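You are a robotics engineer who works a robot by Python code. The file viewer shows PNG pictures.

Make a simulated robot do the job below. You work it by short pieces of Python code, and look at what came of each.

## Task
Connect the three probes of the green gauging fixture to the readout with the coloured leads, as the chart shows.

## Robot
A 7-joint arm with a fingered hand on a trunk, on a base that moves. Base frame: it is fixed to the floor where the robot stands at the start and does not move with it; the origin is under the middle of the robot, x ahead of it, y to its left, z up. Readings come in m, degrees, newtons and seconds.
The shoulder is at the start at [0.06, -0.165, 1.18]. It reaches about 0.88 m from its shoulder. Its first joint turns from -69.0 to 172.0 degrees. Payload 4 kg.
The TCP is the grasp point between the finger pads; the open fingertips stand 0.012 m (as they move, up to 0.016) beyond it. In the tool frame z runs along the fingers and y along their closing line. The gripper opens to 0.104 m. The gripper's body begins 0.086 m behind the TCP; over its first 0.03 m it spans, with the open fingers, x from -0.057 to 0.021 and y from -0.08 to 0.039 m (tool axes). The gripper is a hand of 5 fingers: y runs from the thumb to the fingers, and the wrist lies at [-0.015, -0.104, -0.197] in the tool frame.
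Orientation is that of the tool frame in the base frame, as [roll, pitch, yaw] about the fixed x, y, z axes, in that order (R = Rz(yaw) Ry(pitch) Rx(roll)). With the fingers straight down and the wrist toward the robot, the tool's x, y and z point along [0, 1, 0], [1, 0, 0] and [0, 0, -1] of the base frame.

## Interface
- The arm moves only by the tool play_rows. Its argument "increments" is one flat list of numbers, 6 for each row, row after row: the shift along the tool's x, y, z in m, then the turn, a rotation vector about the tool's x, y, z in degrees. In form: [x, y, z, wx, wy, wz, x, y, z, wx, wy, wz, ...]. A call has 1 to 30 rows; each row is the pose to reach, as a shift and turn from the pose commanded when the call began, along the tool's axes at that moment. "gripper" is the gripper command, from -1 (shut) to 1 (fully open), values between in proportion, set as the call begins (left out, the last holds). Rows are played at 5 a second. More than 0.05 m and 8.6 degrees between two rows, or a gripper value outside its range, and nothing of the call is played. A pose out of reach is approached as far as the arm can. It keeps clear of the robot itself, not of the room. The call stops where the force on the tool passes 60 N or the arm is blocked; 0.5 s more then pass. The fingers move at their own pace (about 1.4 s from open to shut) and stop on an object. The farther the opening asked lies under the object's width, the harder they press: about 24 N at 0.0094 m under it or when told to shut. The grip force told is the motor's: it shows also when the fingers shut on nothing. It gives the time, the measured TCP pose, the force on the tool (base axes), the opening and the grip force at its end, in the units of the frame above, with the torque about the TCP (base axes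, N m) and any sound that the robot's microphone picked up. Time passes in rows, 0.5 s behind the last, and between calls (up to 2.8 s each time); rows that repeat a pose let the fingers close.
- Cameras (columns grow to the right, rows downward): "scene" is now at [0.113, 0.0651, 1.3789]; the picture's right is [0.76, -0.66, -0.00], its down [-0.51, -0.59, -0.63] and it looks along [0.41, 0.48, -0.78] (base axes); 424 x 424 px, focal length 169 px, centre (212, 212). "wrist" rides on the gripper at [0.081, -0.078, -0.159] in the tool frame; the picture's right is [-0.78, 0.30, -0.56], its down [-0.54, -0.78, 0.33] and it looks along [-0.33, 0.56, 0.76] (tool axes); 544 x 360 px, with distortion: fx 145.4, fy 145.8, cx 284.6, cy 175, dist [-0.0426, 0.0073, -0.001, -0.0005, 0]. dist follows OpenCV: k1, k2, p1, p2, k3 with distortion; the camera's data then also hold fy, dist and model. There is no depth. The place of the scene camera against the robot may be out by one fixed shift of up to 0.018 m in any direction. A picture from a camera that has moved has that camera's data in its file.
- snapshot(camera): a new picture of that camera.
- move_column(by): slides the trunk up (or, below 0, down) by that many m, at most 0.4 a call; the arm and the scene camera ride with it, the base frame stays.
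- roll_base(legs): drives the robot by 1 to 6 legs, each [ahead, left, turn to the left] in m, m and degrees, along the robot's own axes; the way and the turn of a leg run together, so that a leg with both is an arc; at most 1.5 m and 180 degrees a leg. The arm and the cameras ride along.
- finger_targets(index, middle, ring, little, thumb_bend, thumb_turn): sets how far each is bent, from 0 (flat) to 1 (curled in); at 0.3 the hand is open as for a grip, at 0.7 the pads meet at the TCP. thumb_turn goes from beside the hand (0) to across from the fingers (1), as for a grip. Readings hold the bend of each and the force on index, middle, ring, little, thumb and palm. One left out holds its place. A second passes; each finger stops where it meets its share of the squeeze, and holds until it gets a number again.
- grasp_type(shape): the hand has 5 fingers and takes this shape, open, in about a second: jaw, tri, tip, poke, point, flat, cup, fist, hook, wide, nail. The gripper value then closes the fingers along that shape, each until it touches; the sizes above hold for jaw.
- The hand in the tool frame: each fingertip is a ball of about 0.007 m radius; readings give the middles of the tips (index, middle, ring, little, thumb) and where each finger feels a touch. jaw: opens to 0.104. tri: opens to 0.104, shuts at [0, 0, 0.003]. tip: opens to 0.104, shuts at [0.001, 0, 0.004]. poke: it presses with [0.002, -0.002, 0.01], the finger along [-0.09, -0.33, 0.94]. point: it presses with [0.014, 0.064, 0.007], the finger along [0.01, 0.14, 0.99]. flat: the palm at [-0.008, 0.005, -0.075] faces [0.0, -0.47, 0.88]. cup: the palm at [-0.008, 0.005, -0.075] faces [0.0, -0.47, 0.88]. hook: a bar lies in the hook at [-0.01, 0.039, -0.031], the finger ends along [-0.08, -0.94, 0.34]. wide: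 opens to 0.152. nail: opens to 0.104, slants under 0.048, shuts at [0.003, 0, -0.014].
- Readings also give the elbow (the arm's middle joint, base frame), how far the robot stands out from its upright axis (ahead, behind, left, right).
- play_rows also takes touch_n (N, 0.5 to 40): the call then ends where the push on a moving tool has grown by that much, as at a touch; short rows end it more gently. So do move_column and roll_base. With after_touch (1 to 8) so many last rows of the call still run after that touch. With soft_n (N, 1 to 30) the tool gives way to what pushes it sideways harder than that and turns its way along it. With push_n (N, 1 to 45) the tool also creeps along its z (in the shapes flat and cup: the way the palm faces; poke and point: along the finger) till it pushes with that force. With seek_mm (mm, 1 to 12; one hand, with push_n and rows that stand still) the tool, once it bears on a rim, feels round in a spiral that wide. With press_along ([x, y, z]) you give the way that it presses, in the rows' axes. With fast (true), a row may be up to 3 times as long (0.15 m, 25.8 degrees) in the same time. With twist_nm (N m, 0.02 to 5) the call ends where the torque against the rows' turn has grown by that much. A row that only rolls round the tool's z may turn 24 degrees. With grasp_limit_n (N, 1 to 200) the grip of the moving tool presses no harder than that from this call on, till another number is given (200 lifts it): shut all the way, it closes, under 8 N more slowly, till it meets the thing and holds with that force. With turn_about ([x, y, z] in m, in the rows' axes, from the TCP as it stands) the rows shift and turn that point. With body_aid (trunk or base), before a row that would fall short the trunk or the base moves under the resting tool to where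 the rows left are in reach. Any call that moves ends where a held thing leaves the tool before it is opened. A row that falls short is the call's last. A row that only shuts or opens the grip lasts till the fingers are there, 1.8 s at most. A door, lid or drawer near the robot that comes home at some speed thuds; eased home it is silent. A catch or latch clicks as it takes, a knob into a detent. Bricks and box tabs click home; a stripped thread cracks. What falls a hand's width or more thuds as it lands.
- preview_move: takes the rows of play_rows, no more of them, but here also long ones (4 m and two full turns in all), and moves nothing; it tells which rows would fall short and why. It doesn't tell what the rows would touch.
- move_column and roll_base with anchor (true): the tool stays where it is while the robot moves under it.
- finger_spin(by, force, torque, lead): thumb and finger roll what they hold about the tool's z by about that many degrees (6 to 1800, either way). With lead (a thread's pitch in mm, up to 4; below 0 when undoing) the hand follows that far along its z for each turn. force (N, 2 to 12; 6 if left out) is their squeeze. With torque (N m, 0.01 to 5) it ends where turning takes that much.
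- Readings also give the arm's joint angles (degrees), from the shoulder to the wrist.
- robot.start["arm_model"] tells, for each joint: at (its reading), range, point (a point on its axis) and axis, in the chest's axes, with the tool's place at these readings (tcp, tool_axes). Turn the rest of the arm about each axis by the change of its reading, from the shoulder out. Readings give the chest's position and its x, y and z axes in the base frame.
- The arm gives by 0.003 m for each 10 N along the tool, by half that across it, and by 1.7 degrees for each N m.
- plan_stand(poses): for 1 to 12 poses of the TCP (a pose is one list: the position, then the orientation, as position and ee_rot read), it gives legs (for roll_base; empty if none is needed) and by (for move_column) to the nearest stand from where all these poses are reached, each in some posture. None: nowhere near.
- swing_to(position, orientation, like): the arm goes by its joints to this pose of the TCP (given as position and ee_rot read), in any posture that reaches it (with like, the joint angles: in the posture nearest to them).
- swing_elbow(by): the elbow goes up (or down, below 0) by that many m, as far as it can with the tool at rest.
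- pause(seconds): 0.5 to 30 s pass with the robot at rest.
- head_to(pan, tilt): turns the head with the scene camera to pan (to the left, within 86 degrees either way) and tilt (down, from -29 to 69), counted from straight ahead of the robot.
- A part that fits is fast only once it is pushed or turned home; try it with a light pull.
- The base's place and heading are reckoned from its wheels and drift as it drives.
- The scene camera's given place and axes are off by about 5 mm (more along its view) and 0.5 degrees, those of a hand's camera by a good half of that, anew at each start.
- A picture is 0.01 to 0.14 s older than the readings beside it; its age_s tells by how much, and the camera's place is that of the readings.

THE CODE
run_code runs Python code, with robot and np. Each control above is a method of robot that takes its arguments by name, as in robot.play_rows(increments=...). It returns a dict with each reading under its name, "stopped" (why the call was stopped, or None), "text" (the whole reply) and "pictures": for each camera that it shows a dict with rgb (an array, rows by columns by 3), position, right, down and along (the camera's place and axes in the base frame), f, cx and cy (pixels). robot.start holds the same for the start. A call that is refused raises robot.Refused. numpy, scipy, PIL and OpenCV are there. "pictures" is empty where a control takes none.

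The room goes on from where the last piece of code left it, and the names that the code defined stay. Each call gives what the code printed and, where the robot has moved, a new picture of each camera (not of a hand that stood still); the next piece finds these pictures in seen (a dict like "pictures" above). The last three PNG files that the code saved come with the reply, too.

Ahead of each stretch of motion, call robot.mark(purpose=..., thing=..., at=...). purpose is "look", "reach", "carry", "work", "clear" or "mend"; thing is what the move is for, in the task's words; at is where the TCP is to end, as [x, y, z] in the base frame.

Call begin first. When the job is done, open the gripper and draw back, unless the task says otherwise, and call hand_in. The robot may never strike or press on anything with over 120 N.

Request:
begin()

```text
The code runs in /workdir/runs/start0.
time: 0.0
position: [0.6367, -0.0396, 1.0937]
ee_rot: [-179.9, -0.2, 89.9]
force: [-0.2, 0.1, 0.2]
ft_torque: [-0.02, -0.01, -0.01]
opening: 0.1036
grasp_force: 0.0
shape: jaw
bend: [0.3, 0.3, 0.3, 0.3, 0.3, 0.97]
finger forces: [0.0, 0.1, 0.0, 0.0, 0.1, 0.0]
fingertips: [[0.006, 0.059, 0.003], [-0.0108, 0.0592, 0.0036], [-0.0279, 0.0591, -0.0004], [-0.0431, 0.0571, -0.0189], [-0.0007, -0.0592, 0.0017]]
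joint angles: [89.7, 28.1, -70.2, 89.9, -122.4, 90.0, -124.0]
elbow: [0.3683, -0.3084, 1.1842]
trunk travel left (down, up): [-0.675, 0.235]
robot x, y, heading: [-0.0027, 0.0018, -0.1]
stands out: [0.714, 0.24, 0.24, 0.387]
chest position: [0.0032, -0.0015, 1.1805]
chest axes: [[1.0, 0.0, -0.0032], [0.0, 1.0, 0.0019], [0.0032, -0.0019, 1.0]]
head pan, tilt: [49.1, 51.0]
at 0 s; pictures: scene, wrist
```

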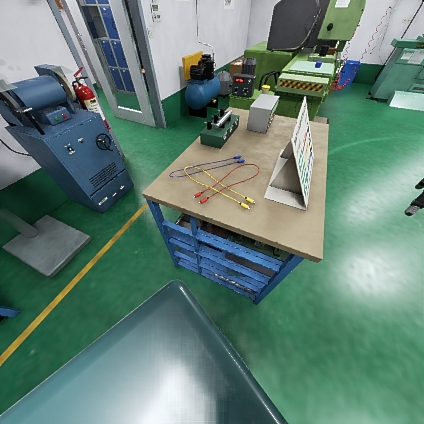

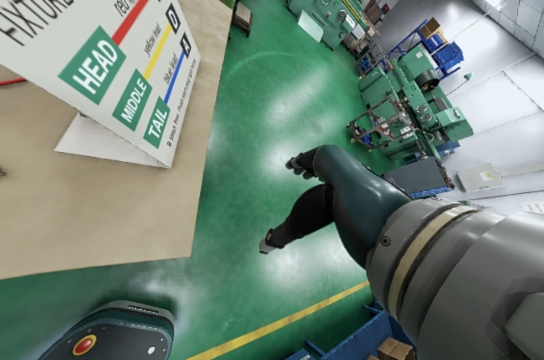

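```python
from PIL import Image
import cv2, json
st=robot.start
for k,v in st.items():
    if k not in('pictures','text'): print(k,v)
for c,p in st['pictures'].items():
    print(c,{k:v for k,v in p.items() if k!='rgb'})
def save(rgb,name,box=None,s=3):
    im=Image.fromarray(rgb)
    if box: im=im.crop(box)
    im=im.resize((int(im.width*s),int(im.height*s)),Image.LANCZOS); im.save(name)
save(st['pictures']['scene']['rgb'],'s0.png',(130,70,350,280),5)
save(st['pictures']['wrist']['rgb'],'w0.png',None,2.5)
```

```text
stopped None
time 0.0
position [0.6367, -0.0396, 1.0937]
ee_rot [-179.9, -0.2, 89.9]
force [-0.2, 0.1, 0.2]
ft_torque [-0.02, -0.01, -0.01]
opening 0.1036
grasp_force 0.0
shape jaw
bend [0.3, 0.3, 0.3, 0.3, 0.3, 0.97]
finger forces [0.0, 0.1, 0.0, 0.0, 0.1, 0.0]
fingertips [[0.006, 0.059, 0.003], [-0.0108, 0.0592, 0.0036], [-0.0279, 0.0591, -0.0004], [-0.0431, 0.0571, -0.0189], [-0.0007, -0.0592, 0.0017]]
joint angles [89.7, 28.1, -70.2, 89.9, -122.4, 90.0, -124.0]
elbow [0.3683, -0.3084, 1.1842]
trunk travel left (down, up) [-0.675, 0.235]
robot x, y, heading [-0.0027, 0.0018, -0.1]
stands out [0.714, 0.24, 0.24, 0.387]
chest position [0.0032, -0.0015, 1.1805]
chest axes [[1.0, 0.0, -0.0032], [0.0, 1.0, 0.0019], [0.0032, -0.0019, 1.0]]
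head pan, tilt [49.1, 51.0]
arm_model {'at': [89.7, 28.09, -70.22, 89.94, -122.41, 89.96, -123.98], 'range': [[-66.0, 170.0], [-23.0, 147.0], [-147.0, 147.0], [2.0, 144.0], [-164.0, 164.0], [-115.0, 115.0], [-172.0, 172.0]], 'point': [[0.0563, -0.0928, 0.0003], [0.0562, -0.1628, 0.0004], [0.1462, -0.2108, 0.0003], [0.3651, -0.3063, 0.0068], [0.4283, -0.2307, 0.0412], [0.525, -0.05, 0.1143], [0.5583, -0.0501, 0.0705]], 'axis': [[0.0, -1.0, 0.0019], [-0.0021, -0.0019, -1.0], [0.8822, -0.4709, -0.001], [-0.1574, -0.2968, 0.9419], [0.4448, 0.8303, 0.3359], [-0.66, 0.5574, -0.5037], [0.6058, -0.0017, -0.7956]], 'slides': [False, False, False, False, False, False, False], 'tcp': [0.6304, -0.0355, -0.0825], 'tool_axes': [[-0.0004, 1.0, -0.0024], [1.0, 0.0005, 0.005], [0.005, -0.0024, -1.0]]}
scene {'position': array([0.113 , 0.0651, 1.3789]), 'right': array([ 0.7555, -0.6552, -0.0036]), 'down': array([-0.5113, -0.5861, -0.6285]), 'along': array([ 0.4097,  0.4767, -0.7778]), 'f': 169.4, 'cx': 212.0, 'cy': 212.0, 'age_s': 0.054}
wrist {'position': array([0.5608, 0.0424, 1.2539]), 'right': array([ 0.296 , -0.7774,  0.5551]), 'down': array([-0.7772, -0.5337, -0.3331]), 'along': array([ 0.5552, -0.3329, -0.7622]), 'f': 145.4, 'cx': 284.6, 'cy': 175.0, 'fy': 145.8, 'dist': array([-0.0426,  0.0073, -0.001 , -0.0005,  0.    ]), 'model': 'radial', 'age_s': 0.031}
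at 0 s; pictures: s0.png, w0.png
```

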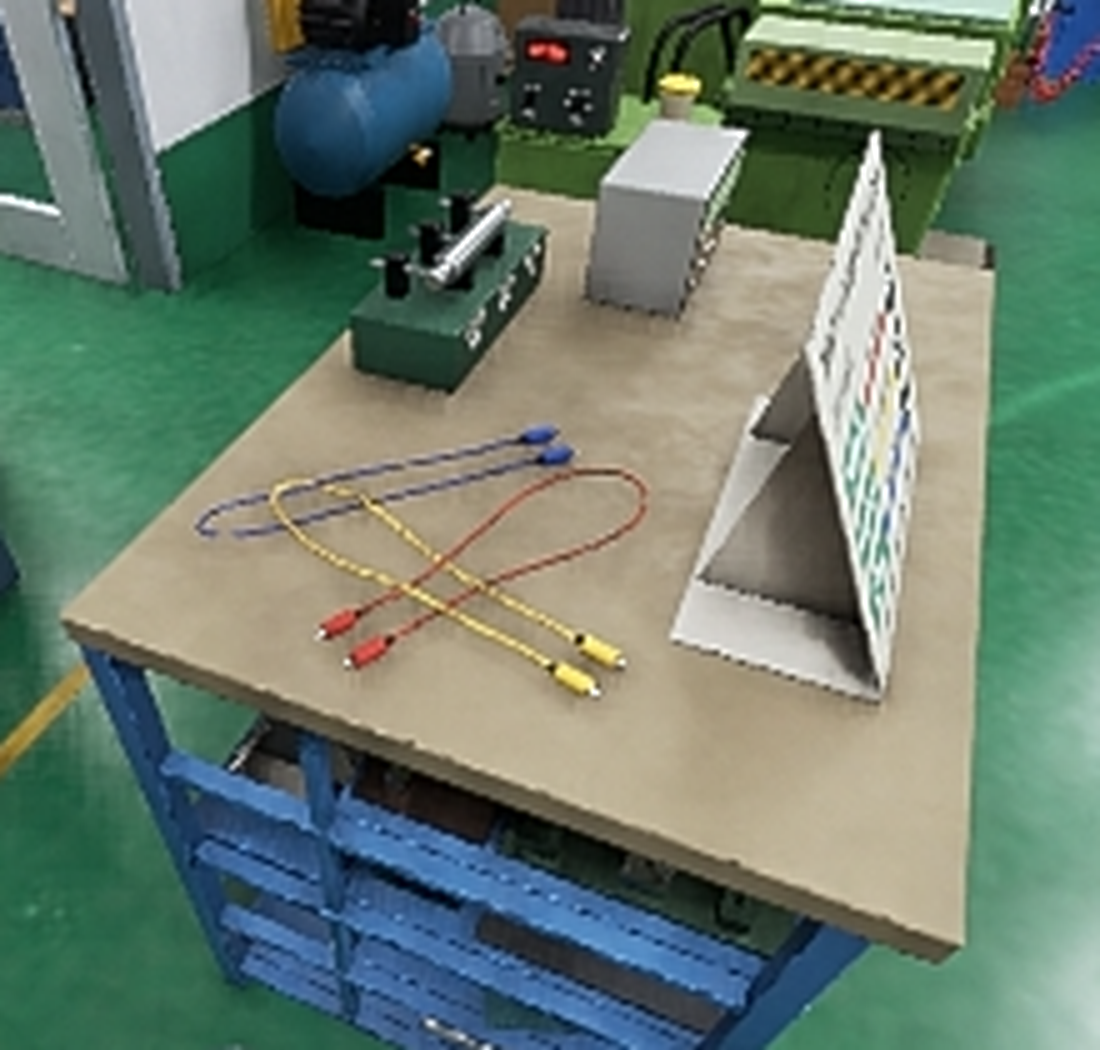

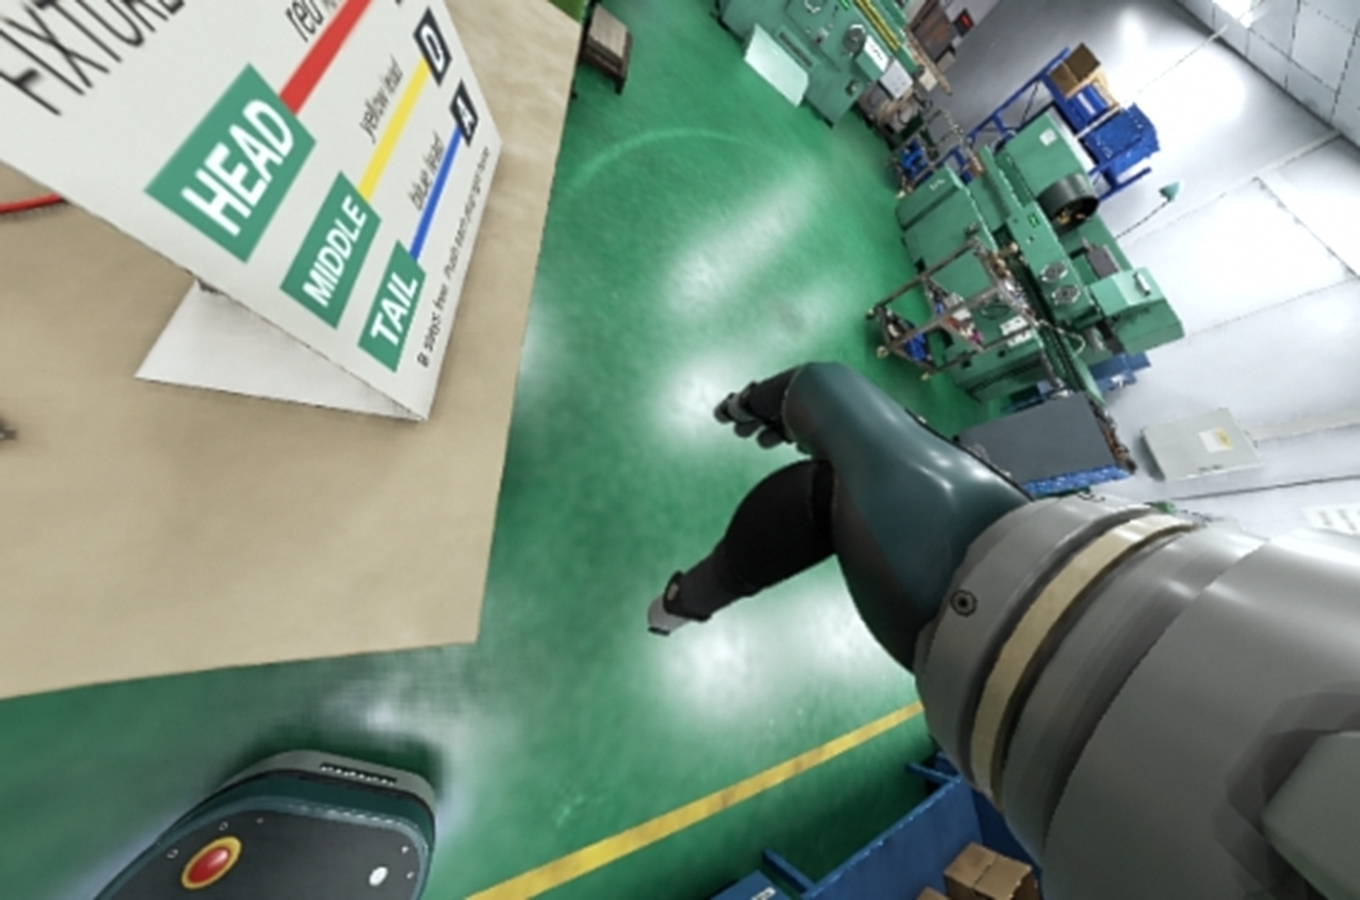

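```python
from scipy.spatial.transform import Rotation as Rot
np.set_printoptions(precision=4,suppress=True,linewidth=150)
def ray(p,u,v):
    f=p['f'];fy=p.get('fy',f)
    if 'dist' in p:
        K=np.array([[f,0,p['cx']],[0,fy,p['cy']],[0,0,1]])
        x,y=cv2.undistortPointsIter(np.array([[[u,v]]],float),K,np.array(p['dist'],float),None,None,(3,100,1e-9))[0,0]
    else: x,y=(u-p['cx'])/f,(v-p['cy'])/fy
    d=np.array(p['along'])+x*np.array(p['right'])+y*np.array(p['down'])
    return np.array(p['position']),d/np.linalg.norm(d)
def proj(p,X):
    X=np.atleast_2d(X)-p['position']
    z=X@p['along'];x=X@p['right']/z;y=X@p['down']/z
    if 'dist' in p:
        k1,k2,p1,p2,k3=p['dist'];r2=x*x+y*y
        c=1+k1*r2+k2*r2*r2+k3*r2**3
        x,y=x*c+2*p1*x*y+p2*(r2+2*x*x),y*c+p1*(r2+2*y*y)+2*p2*x*y
    return np.stack([p['cx']+p['f']*x,p['cy']+p.get('fy',p['f'])*y],-1).squeeze()
def tri(*obs):
    A=np.zeros((3,3));b=np.zeros(3);rs=[]
    for p,u,v in obs:
        o,d=ray(p,u,v);M=np.eye(3)-np.outer(d,d);A+=M;b+=M@o;rs.append((M,o))
    X=np.linalg.solve(A,b)
    return X,np.array([np.linalg.norm(M@(X-o)) for M,o in rs])
def onz(p,u,v,z):
    o,d=ray(p,u,v);return o+d*(z-o[2])/d[2]
S0=st['pictures']['scene'];W0=st['pictures']['wrist']
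def s(u,v): return (S0,130+u/5-.5,70+v/5-.5)
def w(u,v): return (W0,u/2.5-.5,v/2.5-.5)
print(tri(s(962,943),w(478,641)))
print(tri(s(882,700),w(427,420)))
print(tri(s(672,640),w(136,377)))
```

```text
(array([0.5346, 0.0054, 0.8518]), array([0., 0.]))
(array([0.6797, 0.1485, 0.8568]), array([0.0007, 0.0007]))
(array([0.6075, 0.3013, 0.8562]), array([0.0011, 0.0011]))
at 0 s; pictures: none, as the robot has not moved
```

```python
ZT=0.854
for n,(u,v) in dict(t1=(962,943),t2=(65,618),t3=(495,185),t4=(995,268),fx1=(355,368),fx2=(448,392),fx3=(545,275),r1=(587,300),r2=(680,318),r3=(722,240),ch1=(882,700),ch2=(672,640),ch3=(918,450),ch4=(757,400),
  red1=(338,625),red2=(368,653),y1=(600,652),y2=(575,680),b1=(540,435),b2=(555,456),rl=(645,500),yl=(275,490),bl=(198,525)).items():
    print(n,onz(*s(u,v),ZT))
def topdown(p,x0,x1,y0,y1,z,res=0.001):
    xs=np.arange(x1,x0,-res);ys=np.arange(y1,y0,-res)
    X,Y=np.meshgrid(xs,ys,indexing='ij')
    P=np.stack([X.ravel(),Y.ravel(),np.full(X.size,z)],1)
    uv=proj(p,P).reshape(X.shape+(2,)).astype(np.float32)
    ok=((P-p['position'])@p['along']>0.01).reshape(X.shape)
    im=cv2.remap(p['rgb'],uv[...,0],uv[...,1],cv2.INTER_CUBIC);im[~ok]=0
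    return im
im=topdown(S0,0.1,1.6,-0.1,1.4,ZT,0.0015);Image.fromarray(im).save('td.png')
```

```text
t1 [0.5328 0.0056 0.854 ]
t2 [0.2295 0.6678 0.854 ]
t3 [1.2012 1.1209 0.854 ]
t4 [1.5086 0.4539 0.854 ]
fx1 [0.6826 0.829  0.854 ]
fx2 [0.7299 0.7172 0.854 ]
fx3 [1.0292 0.8482 0.854 ]
r1 [1.0178 0.7619 0.854 ]
r2 [1.07   0.6511 0.854 ]
r3 [1.3024 0.7563 0.854 ]
ch1 [0.6825 0.1483 0.854 ]
ch2 [0.6088 0.3012 0.854 ]
ch3 [1.0271 0.3049 0.854 ]
ch4 [0.9814 0.474  0.854 ]
red1 [0.4048 0.5033 0.854 ]
red2 [0.4035 0.4603 0.854 ]
y1 [0.5519 0.3323 0.854 ]
y2 [0.5126 0.325  0.854 ]
b1 [0.7466 0.5879 0.854 ]
b2 [0.7303 0.5506 0.854 ]
rl [0.7429 0.4402 0.854 ]
yl [0.4743 0.6971 0.854 ]
bl [0.3859 0.7008 0.854 ]
at 0 s; pictures: td.png
```

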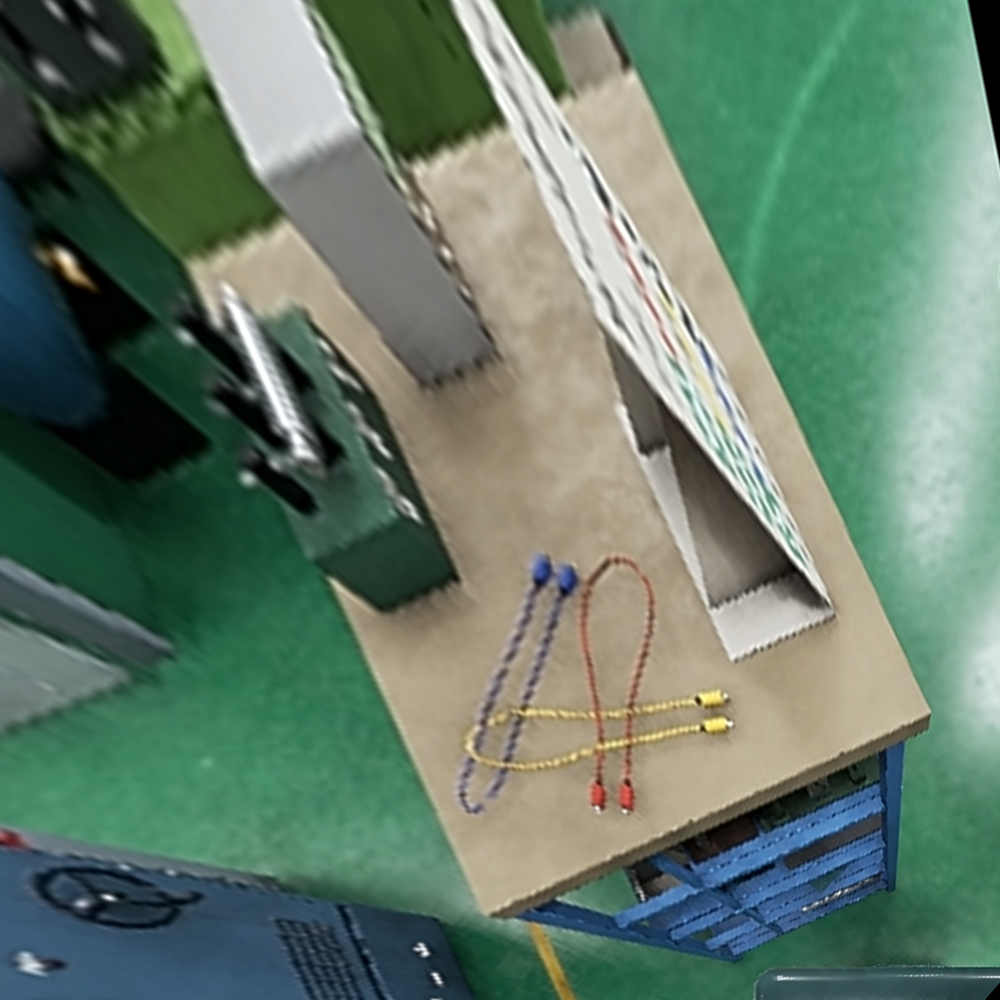

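```python
O=np.array([0.533,0.0056,0]);TH=np.radians(24.65)
U=np.array([np.cos(TH),np.sin(TH),0]);V=np.array([-np.sin(TH),np.cos(TH),0]);Z=np.array([0,0,1.])
RT=np.stack([U,V,Z],1)
def toT(X): return (np.asarray(X)-O)@RT
def frT(X): return O+np.asarray(X)@RT.T
def onpl(p,u,v,ax,val):
    o,d=ray(p,u,v);o=toT(o);d=d@RT;return o+d*(val-o[ax])/d[ax]
for n,(u,v) in dict(t1=(962,943),t2=(65,618),t3=(495,185),t4=(995,268),fx1=(355,368),fx2=(448,392),fx3=(545,275),r1=(587,300),r2=(680,318),r3=(722,240),ch1=(882,700),ch2=(672,640),ch3=(918,450),ch4=(757,400),
  red1=(338,625),red2=(368,653),y1=(600,652),y2=(575,680),b1=(540,435),b2=(555,456)).items():
    print(n,toT(onz(*s(u,v),ZT)))
print('chart top',onpl(*s(807,352),0,0.196),onpl(*s(877,130),0,0.574))
print('fx top',onpl(*s(350,315),0,0.477),onpl(*s(456,334),0,0.477), 'shaft',onpl(*s(437,276),1,0.61))
print('ro top',onpl(*s(601,181),0,0.757),onpl(*s(702,198),0,0.757),onpl(*s(749,130),1,0.362))
for uv in [(472,340),(502,298),(530,262)]: print('sock',onpl(*s(*uv),1,0.555))
save(S0['rgb'],'s1.png',(190,85,290,160),12)
save(S0['rgb'],'s2.png',(160,145,270,215),12)
save(S0['rgb'],'s3.png',None,3)
```

```text
t1 [-0.0002  0.0001  0.854 ]
t2 [0.0004 0.7284 0.854 ]
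t3 [1.0724 0.735  0.854 ]
t4 [1.0737 0.0006 0.854 ]
fx1 [0.4794 0.686  0.854 ]
fx2 [0.4758 0.5646 0.854 ]
fx3 [0.8024 0.5589 0.854 ]
r1 [0.756  0.4852 0.854 ]
r2 [0.7573 0.3627 0.854 ]
r3 [1.0124 0.3614 0.854 ]
ch1 [0.1954 0.0674 0.854 ]
ch2 [0.1922 0.237  0.854 ]
ch3 [0.5739 0.0659 0.854 ]
ch4 [0.6029 0.2387 0.854 ]
red1 [0.091  0.5058 0.854 ]
red2 [0.072  0.4673 0.854 ]
y1 [0.1534 0.2891 0.854 ]
y2 [0.1146 0.2988 0.854 ]
b1 [0.437  0.4401 0.854 ]
b2 [0.4067 0.4131 0.854 ]
chart top [0.196  0.2159 1.1132] [0.574  0.2167 1.1272]
fx top [0.477  0.687  0.9182] [0.477  0.5579 0.923 ] shaft [0.5445 0.61   0.9475]
ro top [0.757  0.4908 0.9927] [0.757  0.3707 0.9918] [0.9927 0.362  0.996 ]
sock [0.5198 0.555  0.8967]
sock [0.6147 0.555  0.9035]
sock [0.7138 0.555  0.9062]
at 0 s; pictures: s1.png, s2.png, s3.png
```

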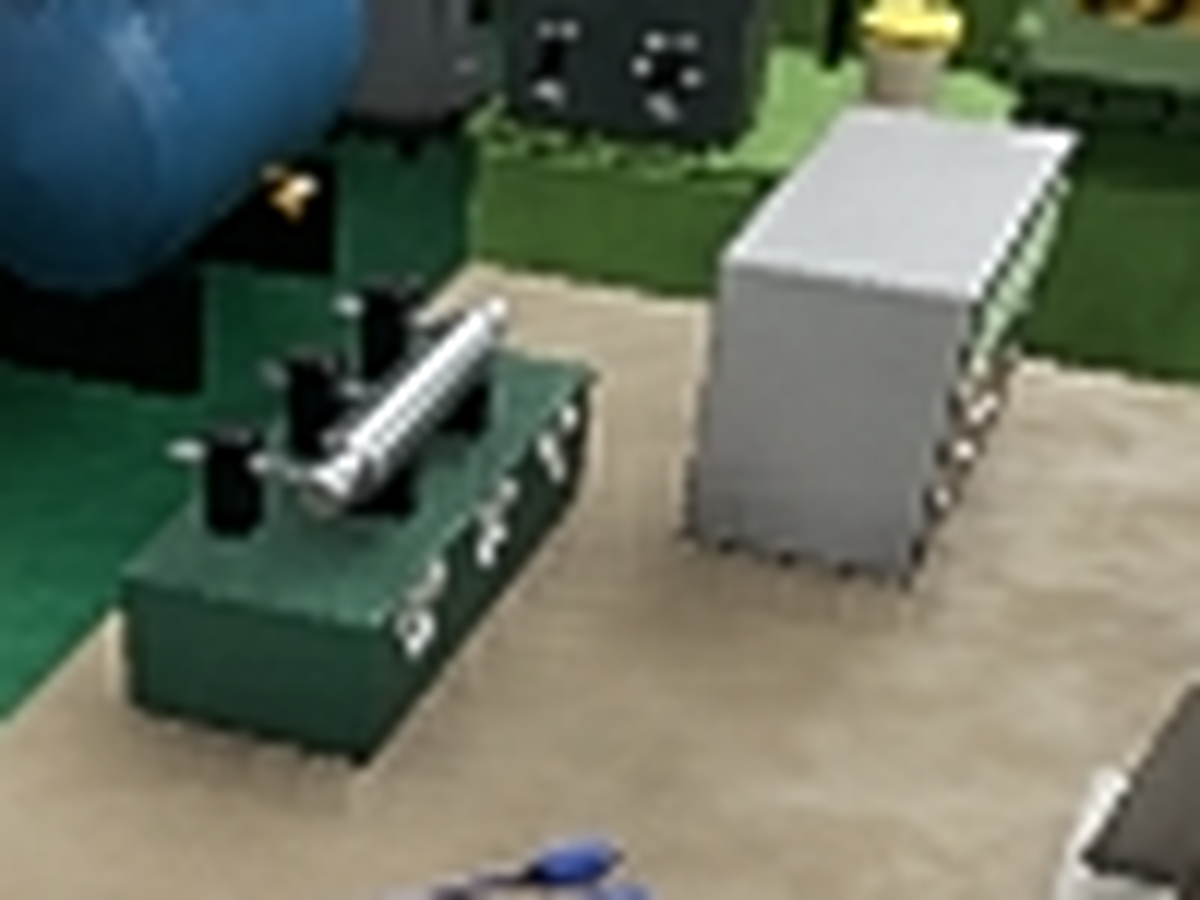

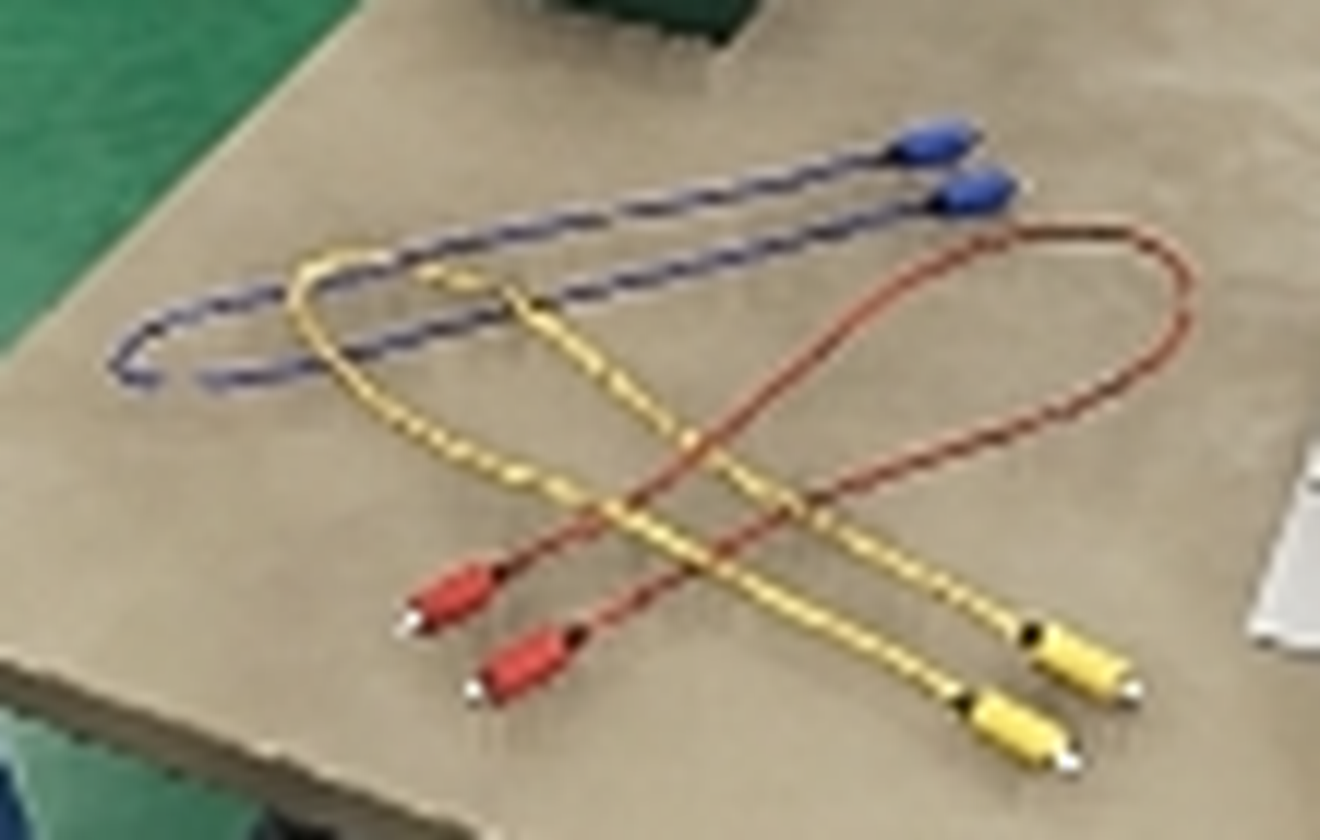

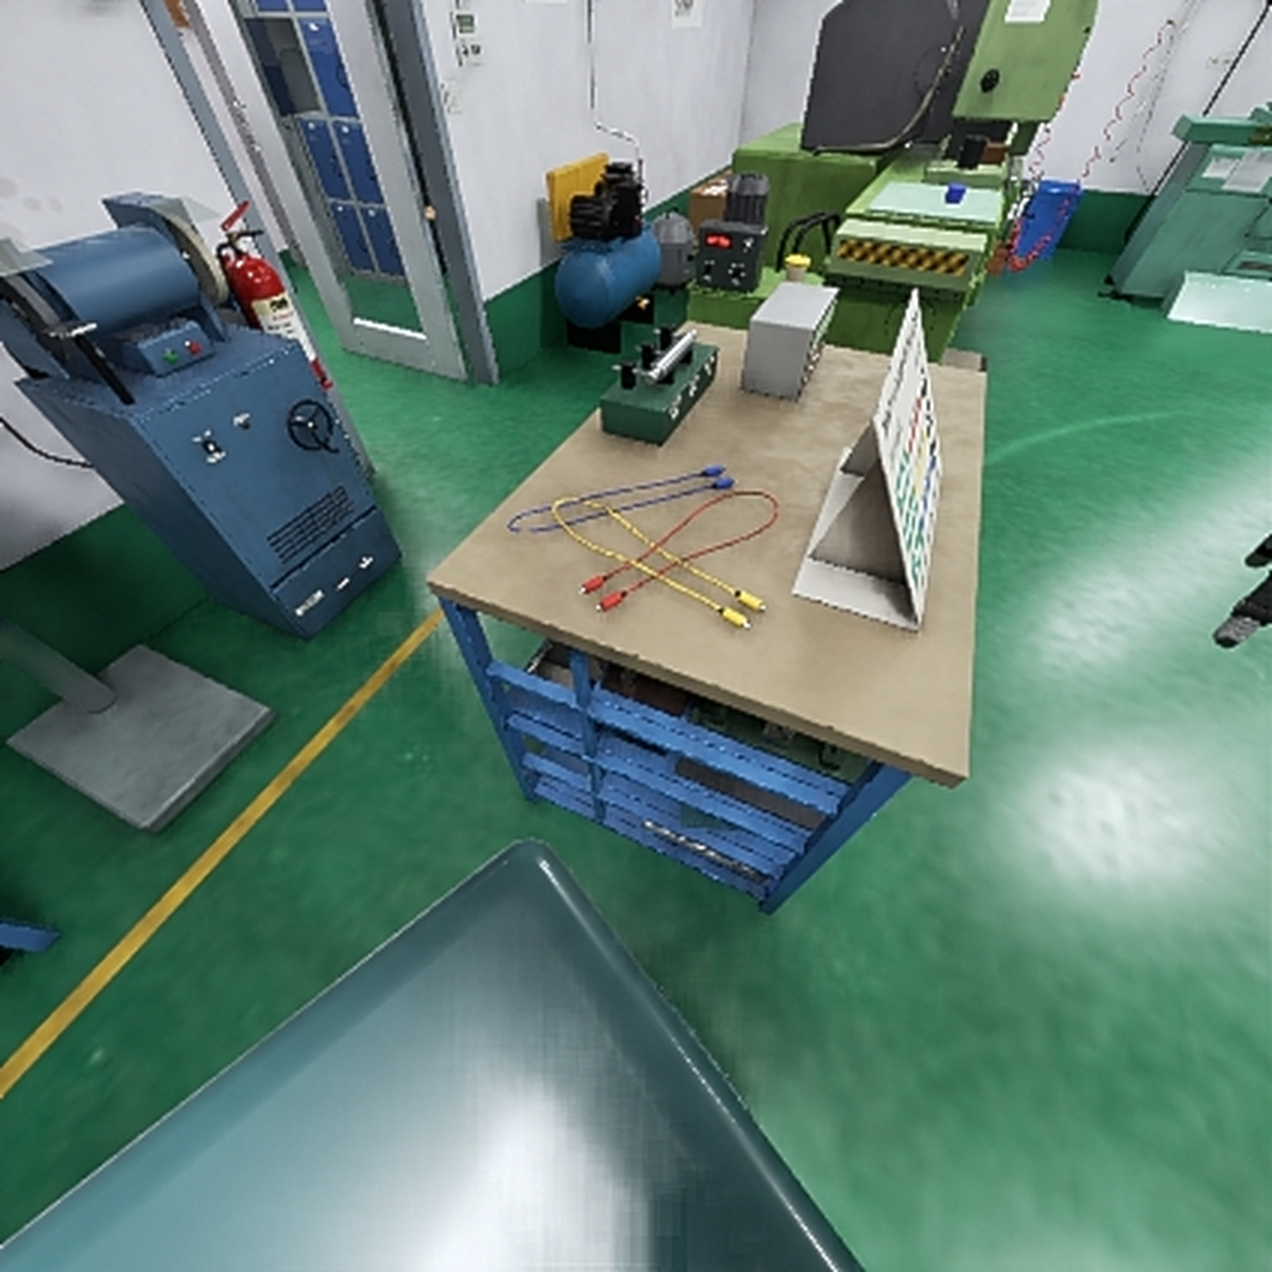

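```python
AM=st['arm_model']
Q0=np.array(AM['at']);PT=np.array(AM['point']);AX=np.array(AM['axis']);AX/=np.linalg.norm(AX,axis=1)[:,None]
LO,HI=np.array(AM['range']).T
TCP0=np.array(AM['tcp']);RT0=np.array(AM['tool_axes']).T
u_,_,v_=np.linalg.svd(RT0);RT0=u_@v_
KS=[np.array([[0,-a[2],a[1]],[a[2],0,-a[0]],[-a[1],a[0],0]]) for a in AX]
def fk(q):
    R=np.eye(3);t=np.zeros(3);pts=[];axs=[]
    for i in range(7):
        pts.append(R@PT[i]+t);axs.append(R@AX[i])
        a=np.radians(q[i]-Q0[i]);K=KS[i];Ri=np.eye(3)+np.sin(a)*K+(1-np.cos(a))*K@K
        t=t+R@(PT[i]-Ri@PT[i]);R=R@Ri
    return R@TCP0+t,R@RT0,np.array(pts),np.array(axs)
def ik(p,R,q,it=80,center=0.0):
    q=np.array(q,float)
    for k in range(it):
        P,Rc,pts,axs=fk(q)
        e=np.r_[p-P,0.3*Rot.from_matrix(R@Rc.T).as_rotvec()]
        if np.linalg.norm(e)<3e-4 and (center==0 or k>25): return q,True
        J=np.vstack([np.cross(axs,P-pts).T,0.3*axs.T])
        Jp=J.T@np.linalg.inv(J@J.T+1e-4*np.eye(6))
        dq=Jp@e
        if center and k<25:
            x=(q-(LO+HI)/2)/((HI-LO)/2)
            dq+=(np.eye(7)-Jp@J)@(-center*x**5)
        m=np.abs(dq).max()
        if m>0.4: dq*=0.4/m
        q=np.clip(q+np.degrees(dq),LO,HI)
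    return q,False
def Rtool(psi,lean=0,roll=0):
    # table frame; psi: direction of tool y; lean about tool y (hand leans away from +x); roll about the plug's axis
    c,s_=np.cos(np.radians(psi)),np.sin(np.radians(psi))
    R=np.array([[-s_,c,0],[c,s_,0],[0,0,-1.]])
    return R@Rot.from_euler('x',roll,degrees=True).as_matrix()@Rot.from_euler('y',lean,degrees=True).as_matrix()
print(Rtool(0,10,0),Rtool(0,0,30))
def Rz(a): return Rot.from_euler('z',a,degrees=True).as_matrix()
rng=np.random.default_rng(0)
def solve(stand,pT,RTt,n=12):
    u,v,h,z=stand
    Rs=Rz(h);p=Rs.T@(np.array(pT)-[u,v,z]);R=Rs.T@RTt
    out=[]
    for i in range(n):
        q,ok=ik(p,R,Q0 if i==0 else rng.uniform(LO,HI)*0.8,center=0.5)
        if ok:
            _,_,pts,_=fk(q);out.append((np.minimum(q-LO,HI-q).min(),q,Rs@pts[3]+[u,v,z]))
    return sorted(out,key=lambda a:-a[0])
print(fk(Q0)[2])
print('floor: blue machine',toT(onz(S0,400/3,558/3,0)),toT(onz(S0,305/3,637/3,0)),'plate',toT(onz(S0,275/3,715/3,0)),toT(onz(S0,150/3,830/3,0)),'door',toT(onz(S0,497/3,385/3,0)),'table legs',toT(onz(S0,765/3,912/3,0)),toT(onz(S0,530/3,800/3,0)),'compr',toT(onz(S0,615/3,352/3,0)),'green',toT(onz(S0,690/3,325/3,0)))
print('chart edge',onpl(*w(0,162),0,0.196),onpl(*w(427,420),0,0.196))
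for z in (0.2,0.3):
    print([onz(*w(*uv),z).round(3).tolist() for uv in [(100,895),(250,765),(310,750),(410,770),(436,800),(425,895)]])
```

```text
[[ 0.      1.      0.    ]
 [ 0.9848  0.      0.1736]
 [ 0.1736  0.     -0.9848]] [[ 0.     0.866 -0.5  ]
 [ 1.     0.     0.   ]
 [ 0.    -0.5   -0.866]]
[[ 0.0563 -0.0928  0.0003]
 [ 0.0562 -0.1628  0.0004]
 [ 0.1462 -0.2108  0.0003]
 [ 0.3651 -0.3063  0.0068]
 [ 0.4283 -0.2307  0.0412]
 [ 0.525  -0.05    0.1143]
 [ 0.5583 -0.0501  0.0705]]
floor: blue machine [0.6333 1.7189 0.    ] [0.1767 1.7469 0.    ] plate [-0.0926  1.587   0.    ] [-0.4859  1.604   0.    ] door [2.033  2.2078 0.    ] table legs [0.0013 0.0541 0.    ] [0.0035 0.7207 0.    ] compr [2.7163 1.7766 0.    ] green [3.3187 1.4945 0.    ]
chart edge [0.196  0.1865 1.0438] [0.196  0.0701 0.8501]
[[0.086, 0.203, 0.2], [0.221, 0.163, 0.2], [0.254, 0.101, 0.2], [0.258, -0.067, 0.2], [0.224, -0.139, 0.2], [0.099, -0.204, 0.2]]
[[0.131, 0.188, 0.3], [0.254, 0.152, 0.3], [0.283, 0.096, 0.3], [0.287, -0.057, 0.3], [0.256, -0.122, 0.3], [0.143, -0.18, 0.3]]
at 0 s; pictures: none, as the robot has not moved
```

```python
import time
poses={'red':((0.08,0.485,0.867),Rtool(65,10)),'yel':((0.135,0.295,0.867),Rtool(159,10)),'blu':((0.42,0.425,0.867),Rtool(-137,10)),
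 'F1':((0.53,0.535,0.89),Rtool(0,10)),'F3':((0.74,0.535,0.89),Rtool(0,10)),'RA':((0.80,0.335,0.89),Rtool(0,10)),'RD':((0.97,0.335,0.89),Rtool(0,10))}
t0=time.time()
for stand in [(0.5,1.01,-90,1.35),(0.5,1.01,-45,1.35),(0.7,1.01,-60,1.35),(0.25,1.01,-60,1.35),(0.5,-0.28,90,1.38),(0.7,-0.28,110,1.38),(-0.28,0.45,0,1.3),(-0.28,0.45,45,1.3)]:
    print(stand)
    for n,(p,R) in poses.items():
        r=solve(stand,p,R,8)
        print('   ',n,'-' if not r else (round(r[0][0]),r[0][1].round(0),r[0][2].round(2),len(r)))
print(time.time()-t0)
```

```text
(0.5, 1.01, -90, 1.35)
    red -
    yel -
    blu (33, array([ 36.,  20., -60.,  81.,   3., -82., 103.]), array([0.23, 0.75, 1.09]), 4)
    F1 (44, array([ 43.,  23., -61.,  75., -97.,  68., 128.]), array([0.22, 0.73, 1.12]), 3)
    F3 (17, array([ 54.,  -6., -77.,  49., -94.,  56., 134.]), array([0.39, 0.68, 1.16]), 3)
    RA -
    RD -
(0.5, 1.01, -45, 1.35)
    red -
    yel (28, array([ 30.,  41.,  59.,  30., -47., -74., 104.]), array([0.35, 0.6 , 1.14]), 6)
    blu (32, array([-17.,  30.,  12., 104.,  -5., -83.,  94.]), array([0.26, 0.78, 1.06]), 7)
    F1 (44, array([ 26.,  82., -70., 100., -54.,  26., 117.]), array([0.21, 0.59, 1.3 ]), 5)
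    F3 (56, array([ 36.,  52., -60.,  88.,  84., -42., -23.]), array([0.34, 0.57, 1.18]), 3)
    RA -
    RD -
(0.7, 1.01, -60, 1.35)
    red -
    yel -
    blu (46, array([-20.,  38.,  17.,  96.,   8., -66.,  79.]), array([0.37, 0.84, 1.1 ]), 5)
    F1 (56, array([  3.,  82., -44.,  88., -47.,  47.,  92.]), array([0.31, 0.7 , 1.29]), 4)
    F3 (50, array([ 12.,  50., -29.,  94.,  84., -61., -46.]), array([0.4 , 0.69, 1.14]), 6)
    RA (10, array([ 59.,  20., -24.,  12.,  73., -75., -85.]), array([0.63, 0.58, 1.2 ]), 2)
    RD -
(0.25, 1.01, -60, 1.35)
    red (28, array([ 52.,  60., -85.,  60., -68.,  87.,  50.]), array([-0.04,  0.61,  1.24]), 4)
    yel (19, array([ 56.,   8.,  57.,  21., -82., -82., 126.]), array([0.22, 0.6 , 1.17]), 8)
    blu (33, array([  72.,   21., -114.,   72., -131.,   80.,  -29.]), array([0.2 , 0.56, 1.24]), 3)
    F1 (49, array([ 45.,  26., -62.,  72.,  77., -52., -28.]), array([0.14, 0.61, 1.14]), 4)
    F3 -
    RA -
    RD -
(0.5, -0.28, 90, 1.38)
    red -
    yel -
    blu -
    F1 -
    F3 -
    RA (35, array([  69.,   31., -110.,   60., -129.,   74.,  -37.]), array([0.82, 0.06, 1.27]), 7)
    RD (43, array([ 36.,  22.,  -5.,  45., -15., -69.,  90.]), array([ 0.79, -0.02,  1.14]), 6)
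(0.7, -0.28, 110, 1.38)
    red -
    yel -
    blu -
    F1 -
    F3 -
    RA (30, array([  69.,   35., -110.,   70., -122.,   85.,  -17.]), array([0.91, 0.14, 1.27]), 6)
    RD (34, array([  63.,   56., -103.,   75., -130.,   76.,  -28.]), array([1.02, 0.09, 1.28]), 6)
(-0.28, 0.45, 0, 1.3)
    red (31, array([  8.,  22., -35., 113.,  46., -75., -20.]), array([-0.16,  0.17,  0.99]), 4)
    yel (26, array([  69.,   36., -100.,   80.,  -73.,   89.,   65.]), array([0.04, 0.1 , 1.2 ]), 3)
    blu -
    F1 -
    F3 -
    RA -
    RD -
(-0.28, 0.45, 45, 1.3)
    red (14, array([ 21.,  89., -81., 130.,  -8., -21.,  86.]), array([0.12, 0.14, 1.28]), 7)
    yel (43, array([  9.,  93., -59., 101., -59.,  64.,  57.]), array([0.12, 0.14, 1.3 ]), 6)
    blu (21, array([ 67.,  17., 100.,  23.,  66.,  93., -32.]), array([0.17, 0.5 , 1.18]), 2)
    F1 (54, array([ 57.,  57., -76.,  56.,  54., -38.,  63.]), array([0.19, 0.3 , 1.2 ]), 6)
    F3 -
    RA -
    RD -
20.169078588485718
at 0 s; pictures: none, as the robot has not moved
```

```python
def track(stand,way,q,step=0.03,ang=10):
    u,v,h,z=stand;Rs=Rz(h);b=np.array([u,v,z]);out=[]
    for (p0,a0),(p1,a1) in zip(way[:-1],way[1:]):
        p0,p1,a0,a1=map(np.array,(p0,p1,a0,a1))
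        n=int(max(np.linalg.norm(p1-p0)/step,np.abs(a1-a0).max()/ang))+1
        for t in np.linspace(0,1,n+1)[1:]:
            q,ok=ik(Rs.T@(p0+(p1-p0)*t-b),Rs.T@Rtool(*(a0+(a1-a0)*t)),q,it=12)
            if not ok: return None
            x=(q-(LO+HI)/2)/((HI-LO)/2);P,Rc,pts,axs=fk(q)
            J=np.vstack([np.cross(axs,P-pts).T,0.3*axs.T]);N=np.eye(7)-np.linalg.pinv(J)@J
            out.append(np.r_[q,Rs@pts[3]+b])
            q=q+np.degrees(N@(-0.4*x**3))
    return np.array(out)
def best(stand,p,a,seeds):
    u,v,h,z=stand;Rs=Rz(h);res=[]
    for q in seeds:
        q,ok=ik(Rs.T@(np.array(p)-[u,v,z]),Rs.T@Rtool(*a),q,center=0.5)
        if ok and q[5]<0: res.append((np.minimum(q-LO,HI-q).min(),q))
    return max(res,key=lambda a:a[0]) if res else (-1,None)
seeds=[[36,52,-60,88,84,-42,-23],[30,41,20,50,-20,-74,104],[40,30,-30,50,70,-75,-95]]
P={'red':((0.08,0.485,0.867),(65,10,0)),'yel':((0.135,0.295,0.867),(159,20,10)),'blu':((0.42,0.425,0.867),(223,10,0)),
 'F1':((0.53,0.535,0.89),(0,10,0)),'F3':((0.74,0.535,0.89),(0,10,0)),'RA':((0.80,0.33,0.89),(0,10,0)),'RD':((0.97,0.33,0.89),(0,10,0))}
t0=time.time()
for h in (-15,-35,-55):
  for z in (1.25,1.36):
    for u in (0.15,0.3,0.45,0.7,0.85):
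        print(h,z,u,{n:round(best((u,1.02,h,z),p,a,seeds)[0]) for n,(p,a) in P.items() if (u<0.5 and n[0]!='R') or (u>0.5 and n not in('red','yel'))})
print(time.time()-t0)
for dz in (0,0.1,0.17):
    Wx=dict(W0);Wx['position']=W0['position']+[0,0,dz];print(proj(Wx,frT([[0.54,0.15,0.98],[0.54,0.125,0.94]])))
```

```text
-15 1.25 0.15 {'red': 23, 'yel': 36, 'blu': 19, 'F1': 50, 'F3': 46}
-15 1.25 0.3 {'red': 15, 'yel': 31, 'blu': 22, 'F1': 35, 'F3': 59}
-15 1.25 0.45 {'red': 1, 'yel': 30, 'blu': 23, 'F1': 27, 'F3': 39}
-15 1.25 0.7 {'blu': 40, 'F1': 13, 'F3': 25, 'RA': 31, 'RD': 47}
-15 1.25 0.85 {'blu': 28, 'F1': 5, 'F3': 16, 'RA': 24, 'RD': 32}
-15 1.36 0.15 {'red': 19, 'yel': 37, 'blu': 27, 'F1': 63, 'F3': 17}
-15 1.36 0.3 {'red': 14, 'yel': 37, 'blu': 28, 'F1': 39, 'F3': 69}
-15 1.36 0.45 {'red': -1, 'yel': 41, 'blu': 33, 'F1': 32, 'F3': 52}
-15 1.36 0.7 {'blu': 42, 'F1': 20, 'F3': 30, 'RA': 39, 'RD': 26}
-15 1.36 0.85 {'blu': 29, 'F1': 13, 'F3': 22, 'RA': 23, 'RD': 39}
-35 1.25 0.15 {'red': 34, 'yel': 28, 'blu': 17, 'F1': 60, 'F3': -1}
-35 1.25 0.3 {'red': 29, 'yel': 35, 'blu': 19, 'F1': 41, 'F3': 59}
-35 1.25 0.45 {'red': 11, 'yel': 31, 'blu': 21, 'F1': 33, 'F3': 47}
-35 1.25 0.7 {'blu': 35, 'F1': 18, 'F3': 33, 'RA': 42, 'RD': 38}
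-35 1.25 0.85 {'blu': 42, 'F1': 9, 'F3': 22, 'RA': 39, 'RD': 42}
-35 1.36 0.15 {'red': 33, 'yel': 33, 'blu': 25, 'F1': 63, 'F3': -1}
-35 1.36 0.3 {'red': 26, 'yel': 39, 'blu': 28, 'F1': 53, 'F3': 53}
-35 1.36 0.45 {'red': 4, 'yel': 43, 'blu': 34, 'F1': 42, 'F3': 60}
-35 1.36 0.7 {'blu': 36, 'F1': 26, 'F3': 37, 'RA': 35, 'RD': -1}
-35 1.36 0.85 {'blu': 47, 'F1': 18, 'F3': 29, 'RA': 29, 'RD': 34}
-55 1.25 0.15 {'red': 21, 'yel': 17, 'blu': 15, 'F1': 44, 'F3': -1}
-55 1.25 0.3 {'red': 18, 'yel': 26, 'blu': 18, 'F1': 51, 'F3': 33}
-55 1.25 0.45 {'red': 14, 'yel': 33, 'blu': 22, 'F1': 39, 'F3': 56}
-55 1.25 0.7 {'blu': 36, 'F1': 29, 'F3': 38, 'RA': 38, 'RD': -1}
-55 1.25 0.85 {'blu': 43, 'F1': 24, 'F3': 36, 'RA': 32, 'RD': 38}
-55 1.36 0.15 {'red': 25, 'yel': 26, 'blu': 21, 'F1': 37, 'F3': -1}
-55 1.36 0.3 {'red': 23, 'yel': 32, 'blu': 26, 'F1': 61, 'F3': 22}
-55 1.36 0.45 {'red': 8, 'yel': 43, 'blu': 34, 'F1': 52, 'F3': 52}
-55 1.36 0.7 {'blu': 46, 'F1': 40, 'F3': 51, 'RA': -1, 'RD': -1}
-55 1.36 0.85 {'blu': 49, 'F1': 27, 'F3': 47, 'RA': -1, 'RD': -1}
13.90281081199646
[[162.8676   7.0198]
 [175.9981  32.4767]]
[[165.7957  49.3078]
 [176.2654  66.3747]]
[[167.1657  70.6615]
 [176.4279  84.1938]]
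at 0 s; pictures: none, as the robot has not moved
```

```python
robot.mark(purpose="reach",thing="leads (raise the trunk to working height, read the chart on the way)",at=[0.637,-0.04,1.234])
r=robot.move_column(by=0.14)
print(r['text'])
W1=robot.snapshot(camera='wrist')['pictures']['wrist'];S1=robot.snapshot(camera='scene')['pictures']['scene']
save(W1['rgb'],'w1.png',(0,0,272,260),5)
def rectify(p,o,ex,ey,wd,ht,res=0.0005):
    a=np.arange(0,wd,res);b=np.arange(0,ht,res);A,B=np.meshgrid(a,b)
    Pw=np.array(o)+A.reshape(-1,1)*np.array(ex)+B.reshape(-1,1)*np.array(ey)
    uv=proj(p,Pw).reshape(A.shape+(2,)).astype(np.float32)
    ok=((Pw-p['position'])@p['along']>0.01).reshape(A.shape)
    im=cv2.remap(p['rgb'],uv[...,0],uv[...,1],cv2.INTER_CUBIC);im[~ok]=0
    return im
e=-(V*np.sin(np.radians(31))+Z*np.cos(np.radians(31)))
Image.fromarray(rectify(W1,frT([0.17,0.07,0.853])-e*0.33,U,e,0.46,0.35)).save('chart.png')
```

```text
time: 2.2
position: [0.6363, -0.0402, 1.2333]
ee_rot: [-179.9, -0.3, 89.9]
force: [-0.5, -0.6, 0.4]
ft_torque: [0.0, 0.01, 0.03]
opening: 0.1036
grasp_force: 0.0
shape: jaw
bend: [0.3, 0.3, 0.3, 0.3, 0.3, 0.97]
finger forces: [0.0, 0.1, 0.0, 0.0, 0.1, 0.1]
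fingertips: [[0.006, 0.059, 0.003], [-0.0108, 0.0592, 0.0036], [-0.0279, 0.0591, -0.0004], [-0.0431, 0.0571, -0.0189], [-0.0007, -0.0592, 0.0017]]
joint angles: [89.7, 28.1, -70.2, 90.0, -122.3, 90.0, -123.9]
elbow: [0.3674, -0.3101, 1.3272]
trunk travel left (down, up): [-0.815, 0.095]
robot x, y, heading: [-0.0027, 0.0018, -0.1]
stands out: [0.714, 0.24, 0.24, 0.387]
chest position: [0.0034, -0.0025, 1.3197]
chest axes: [[1.0, 0.0, -0.0033], [0.0, 1.0, 0.0019], [0.0033, -0.0019, 1.0]]
head pan, tilt: [49.1, 51.0]
at 2 s; pictures: scene, wrist, w1.png, chart.png
```

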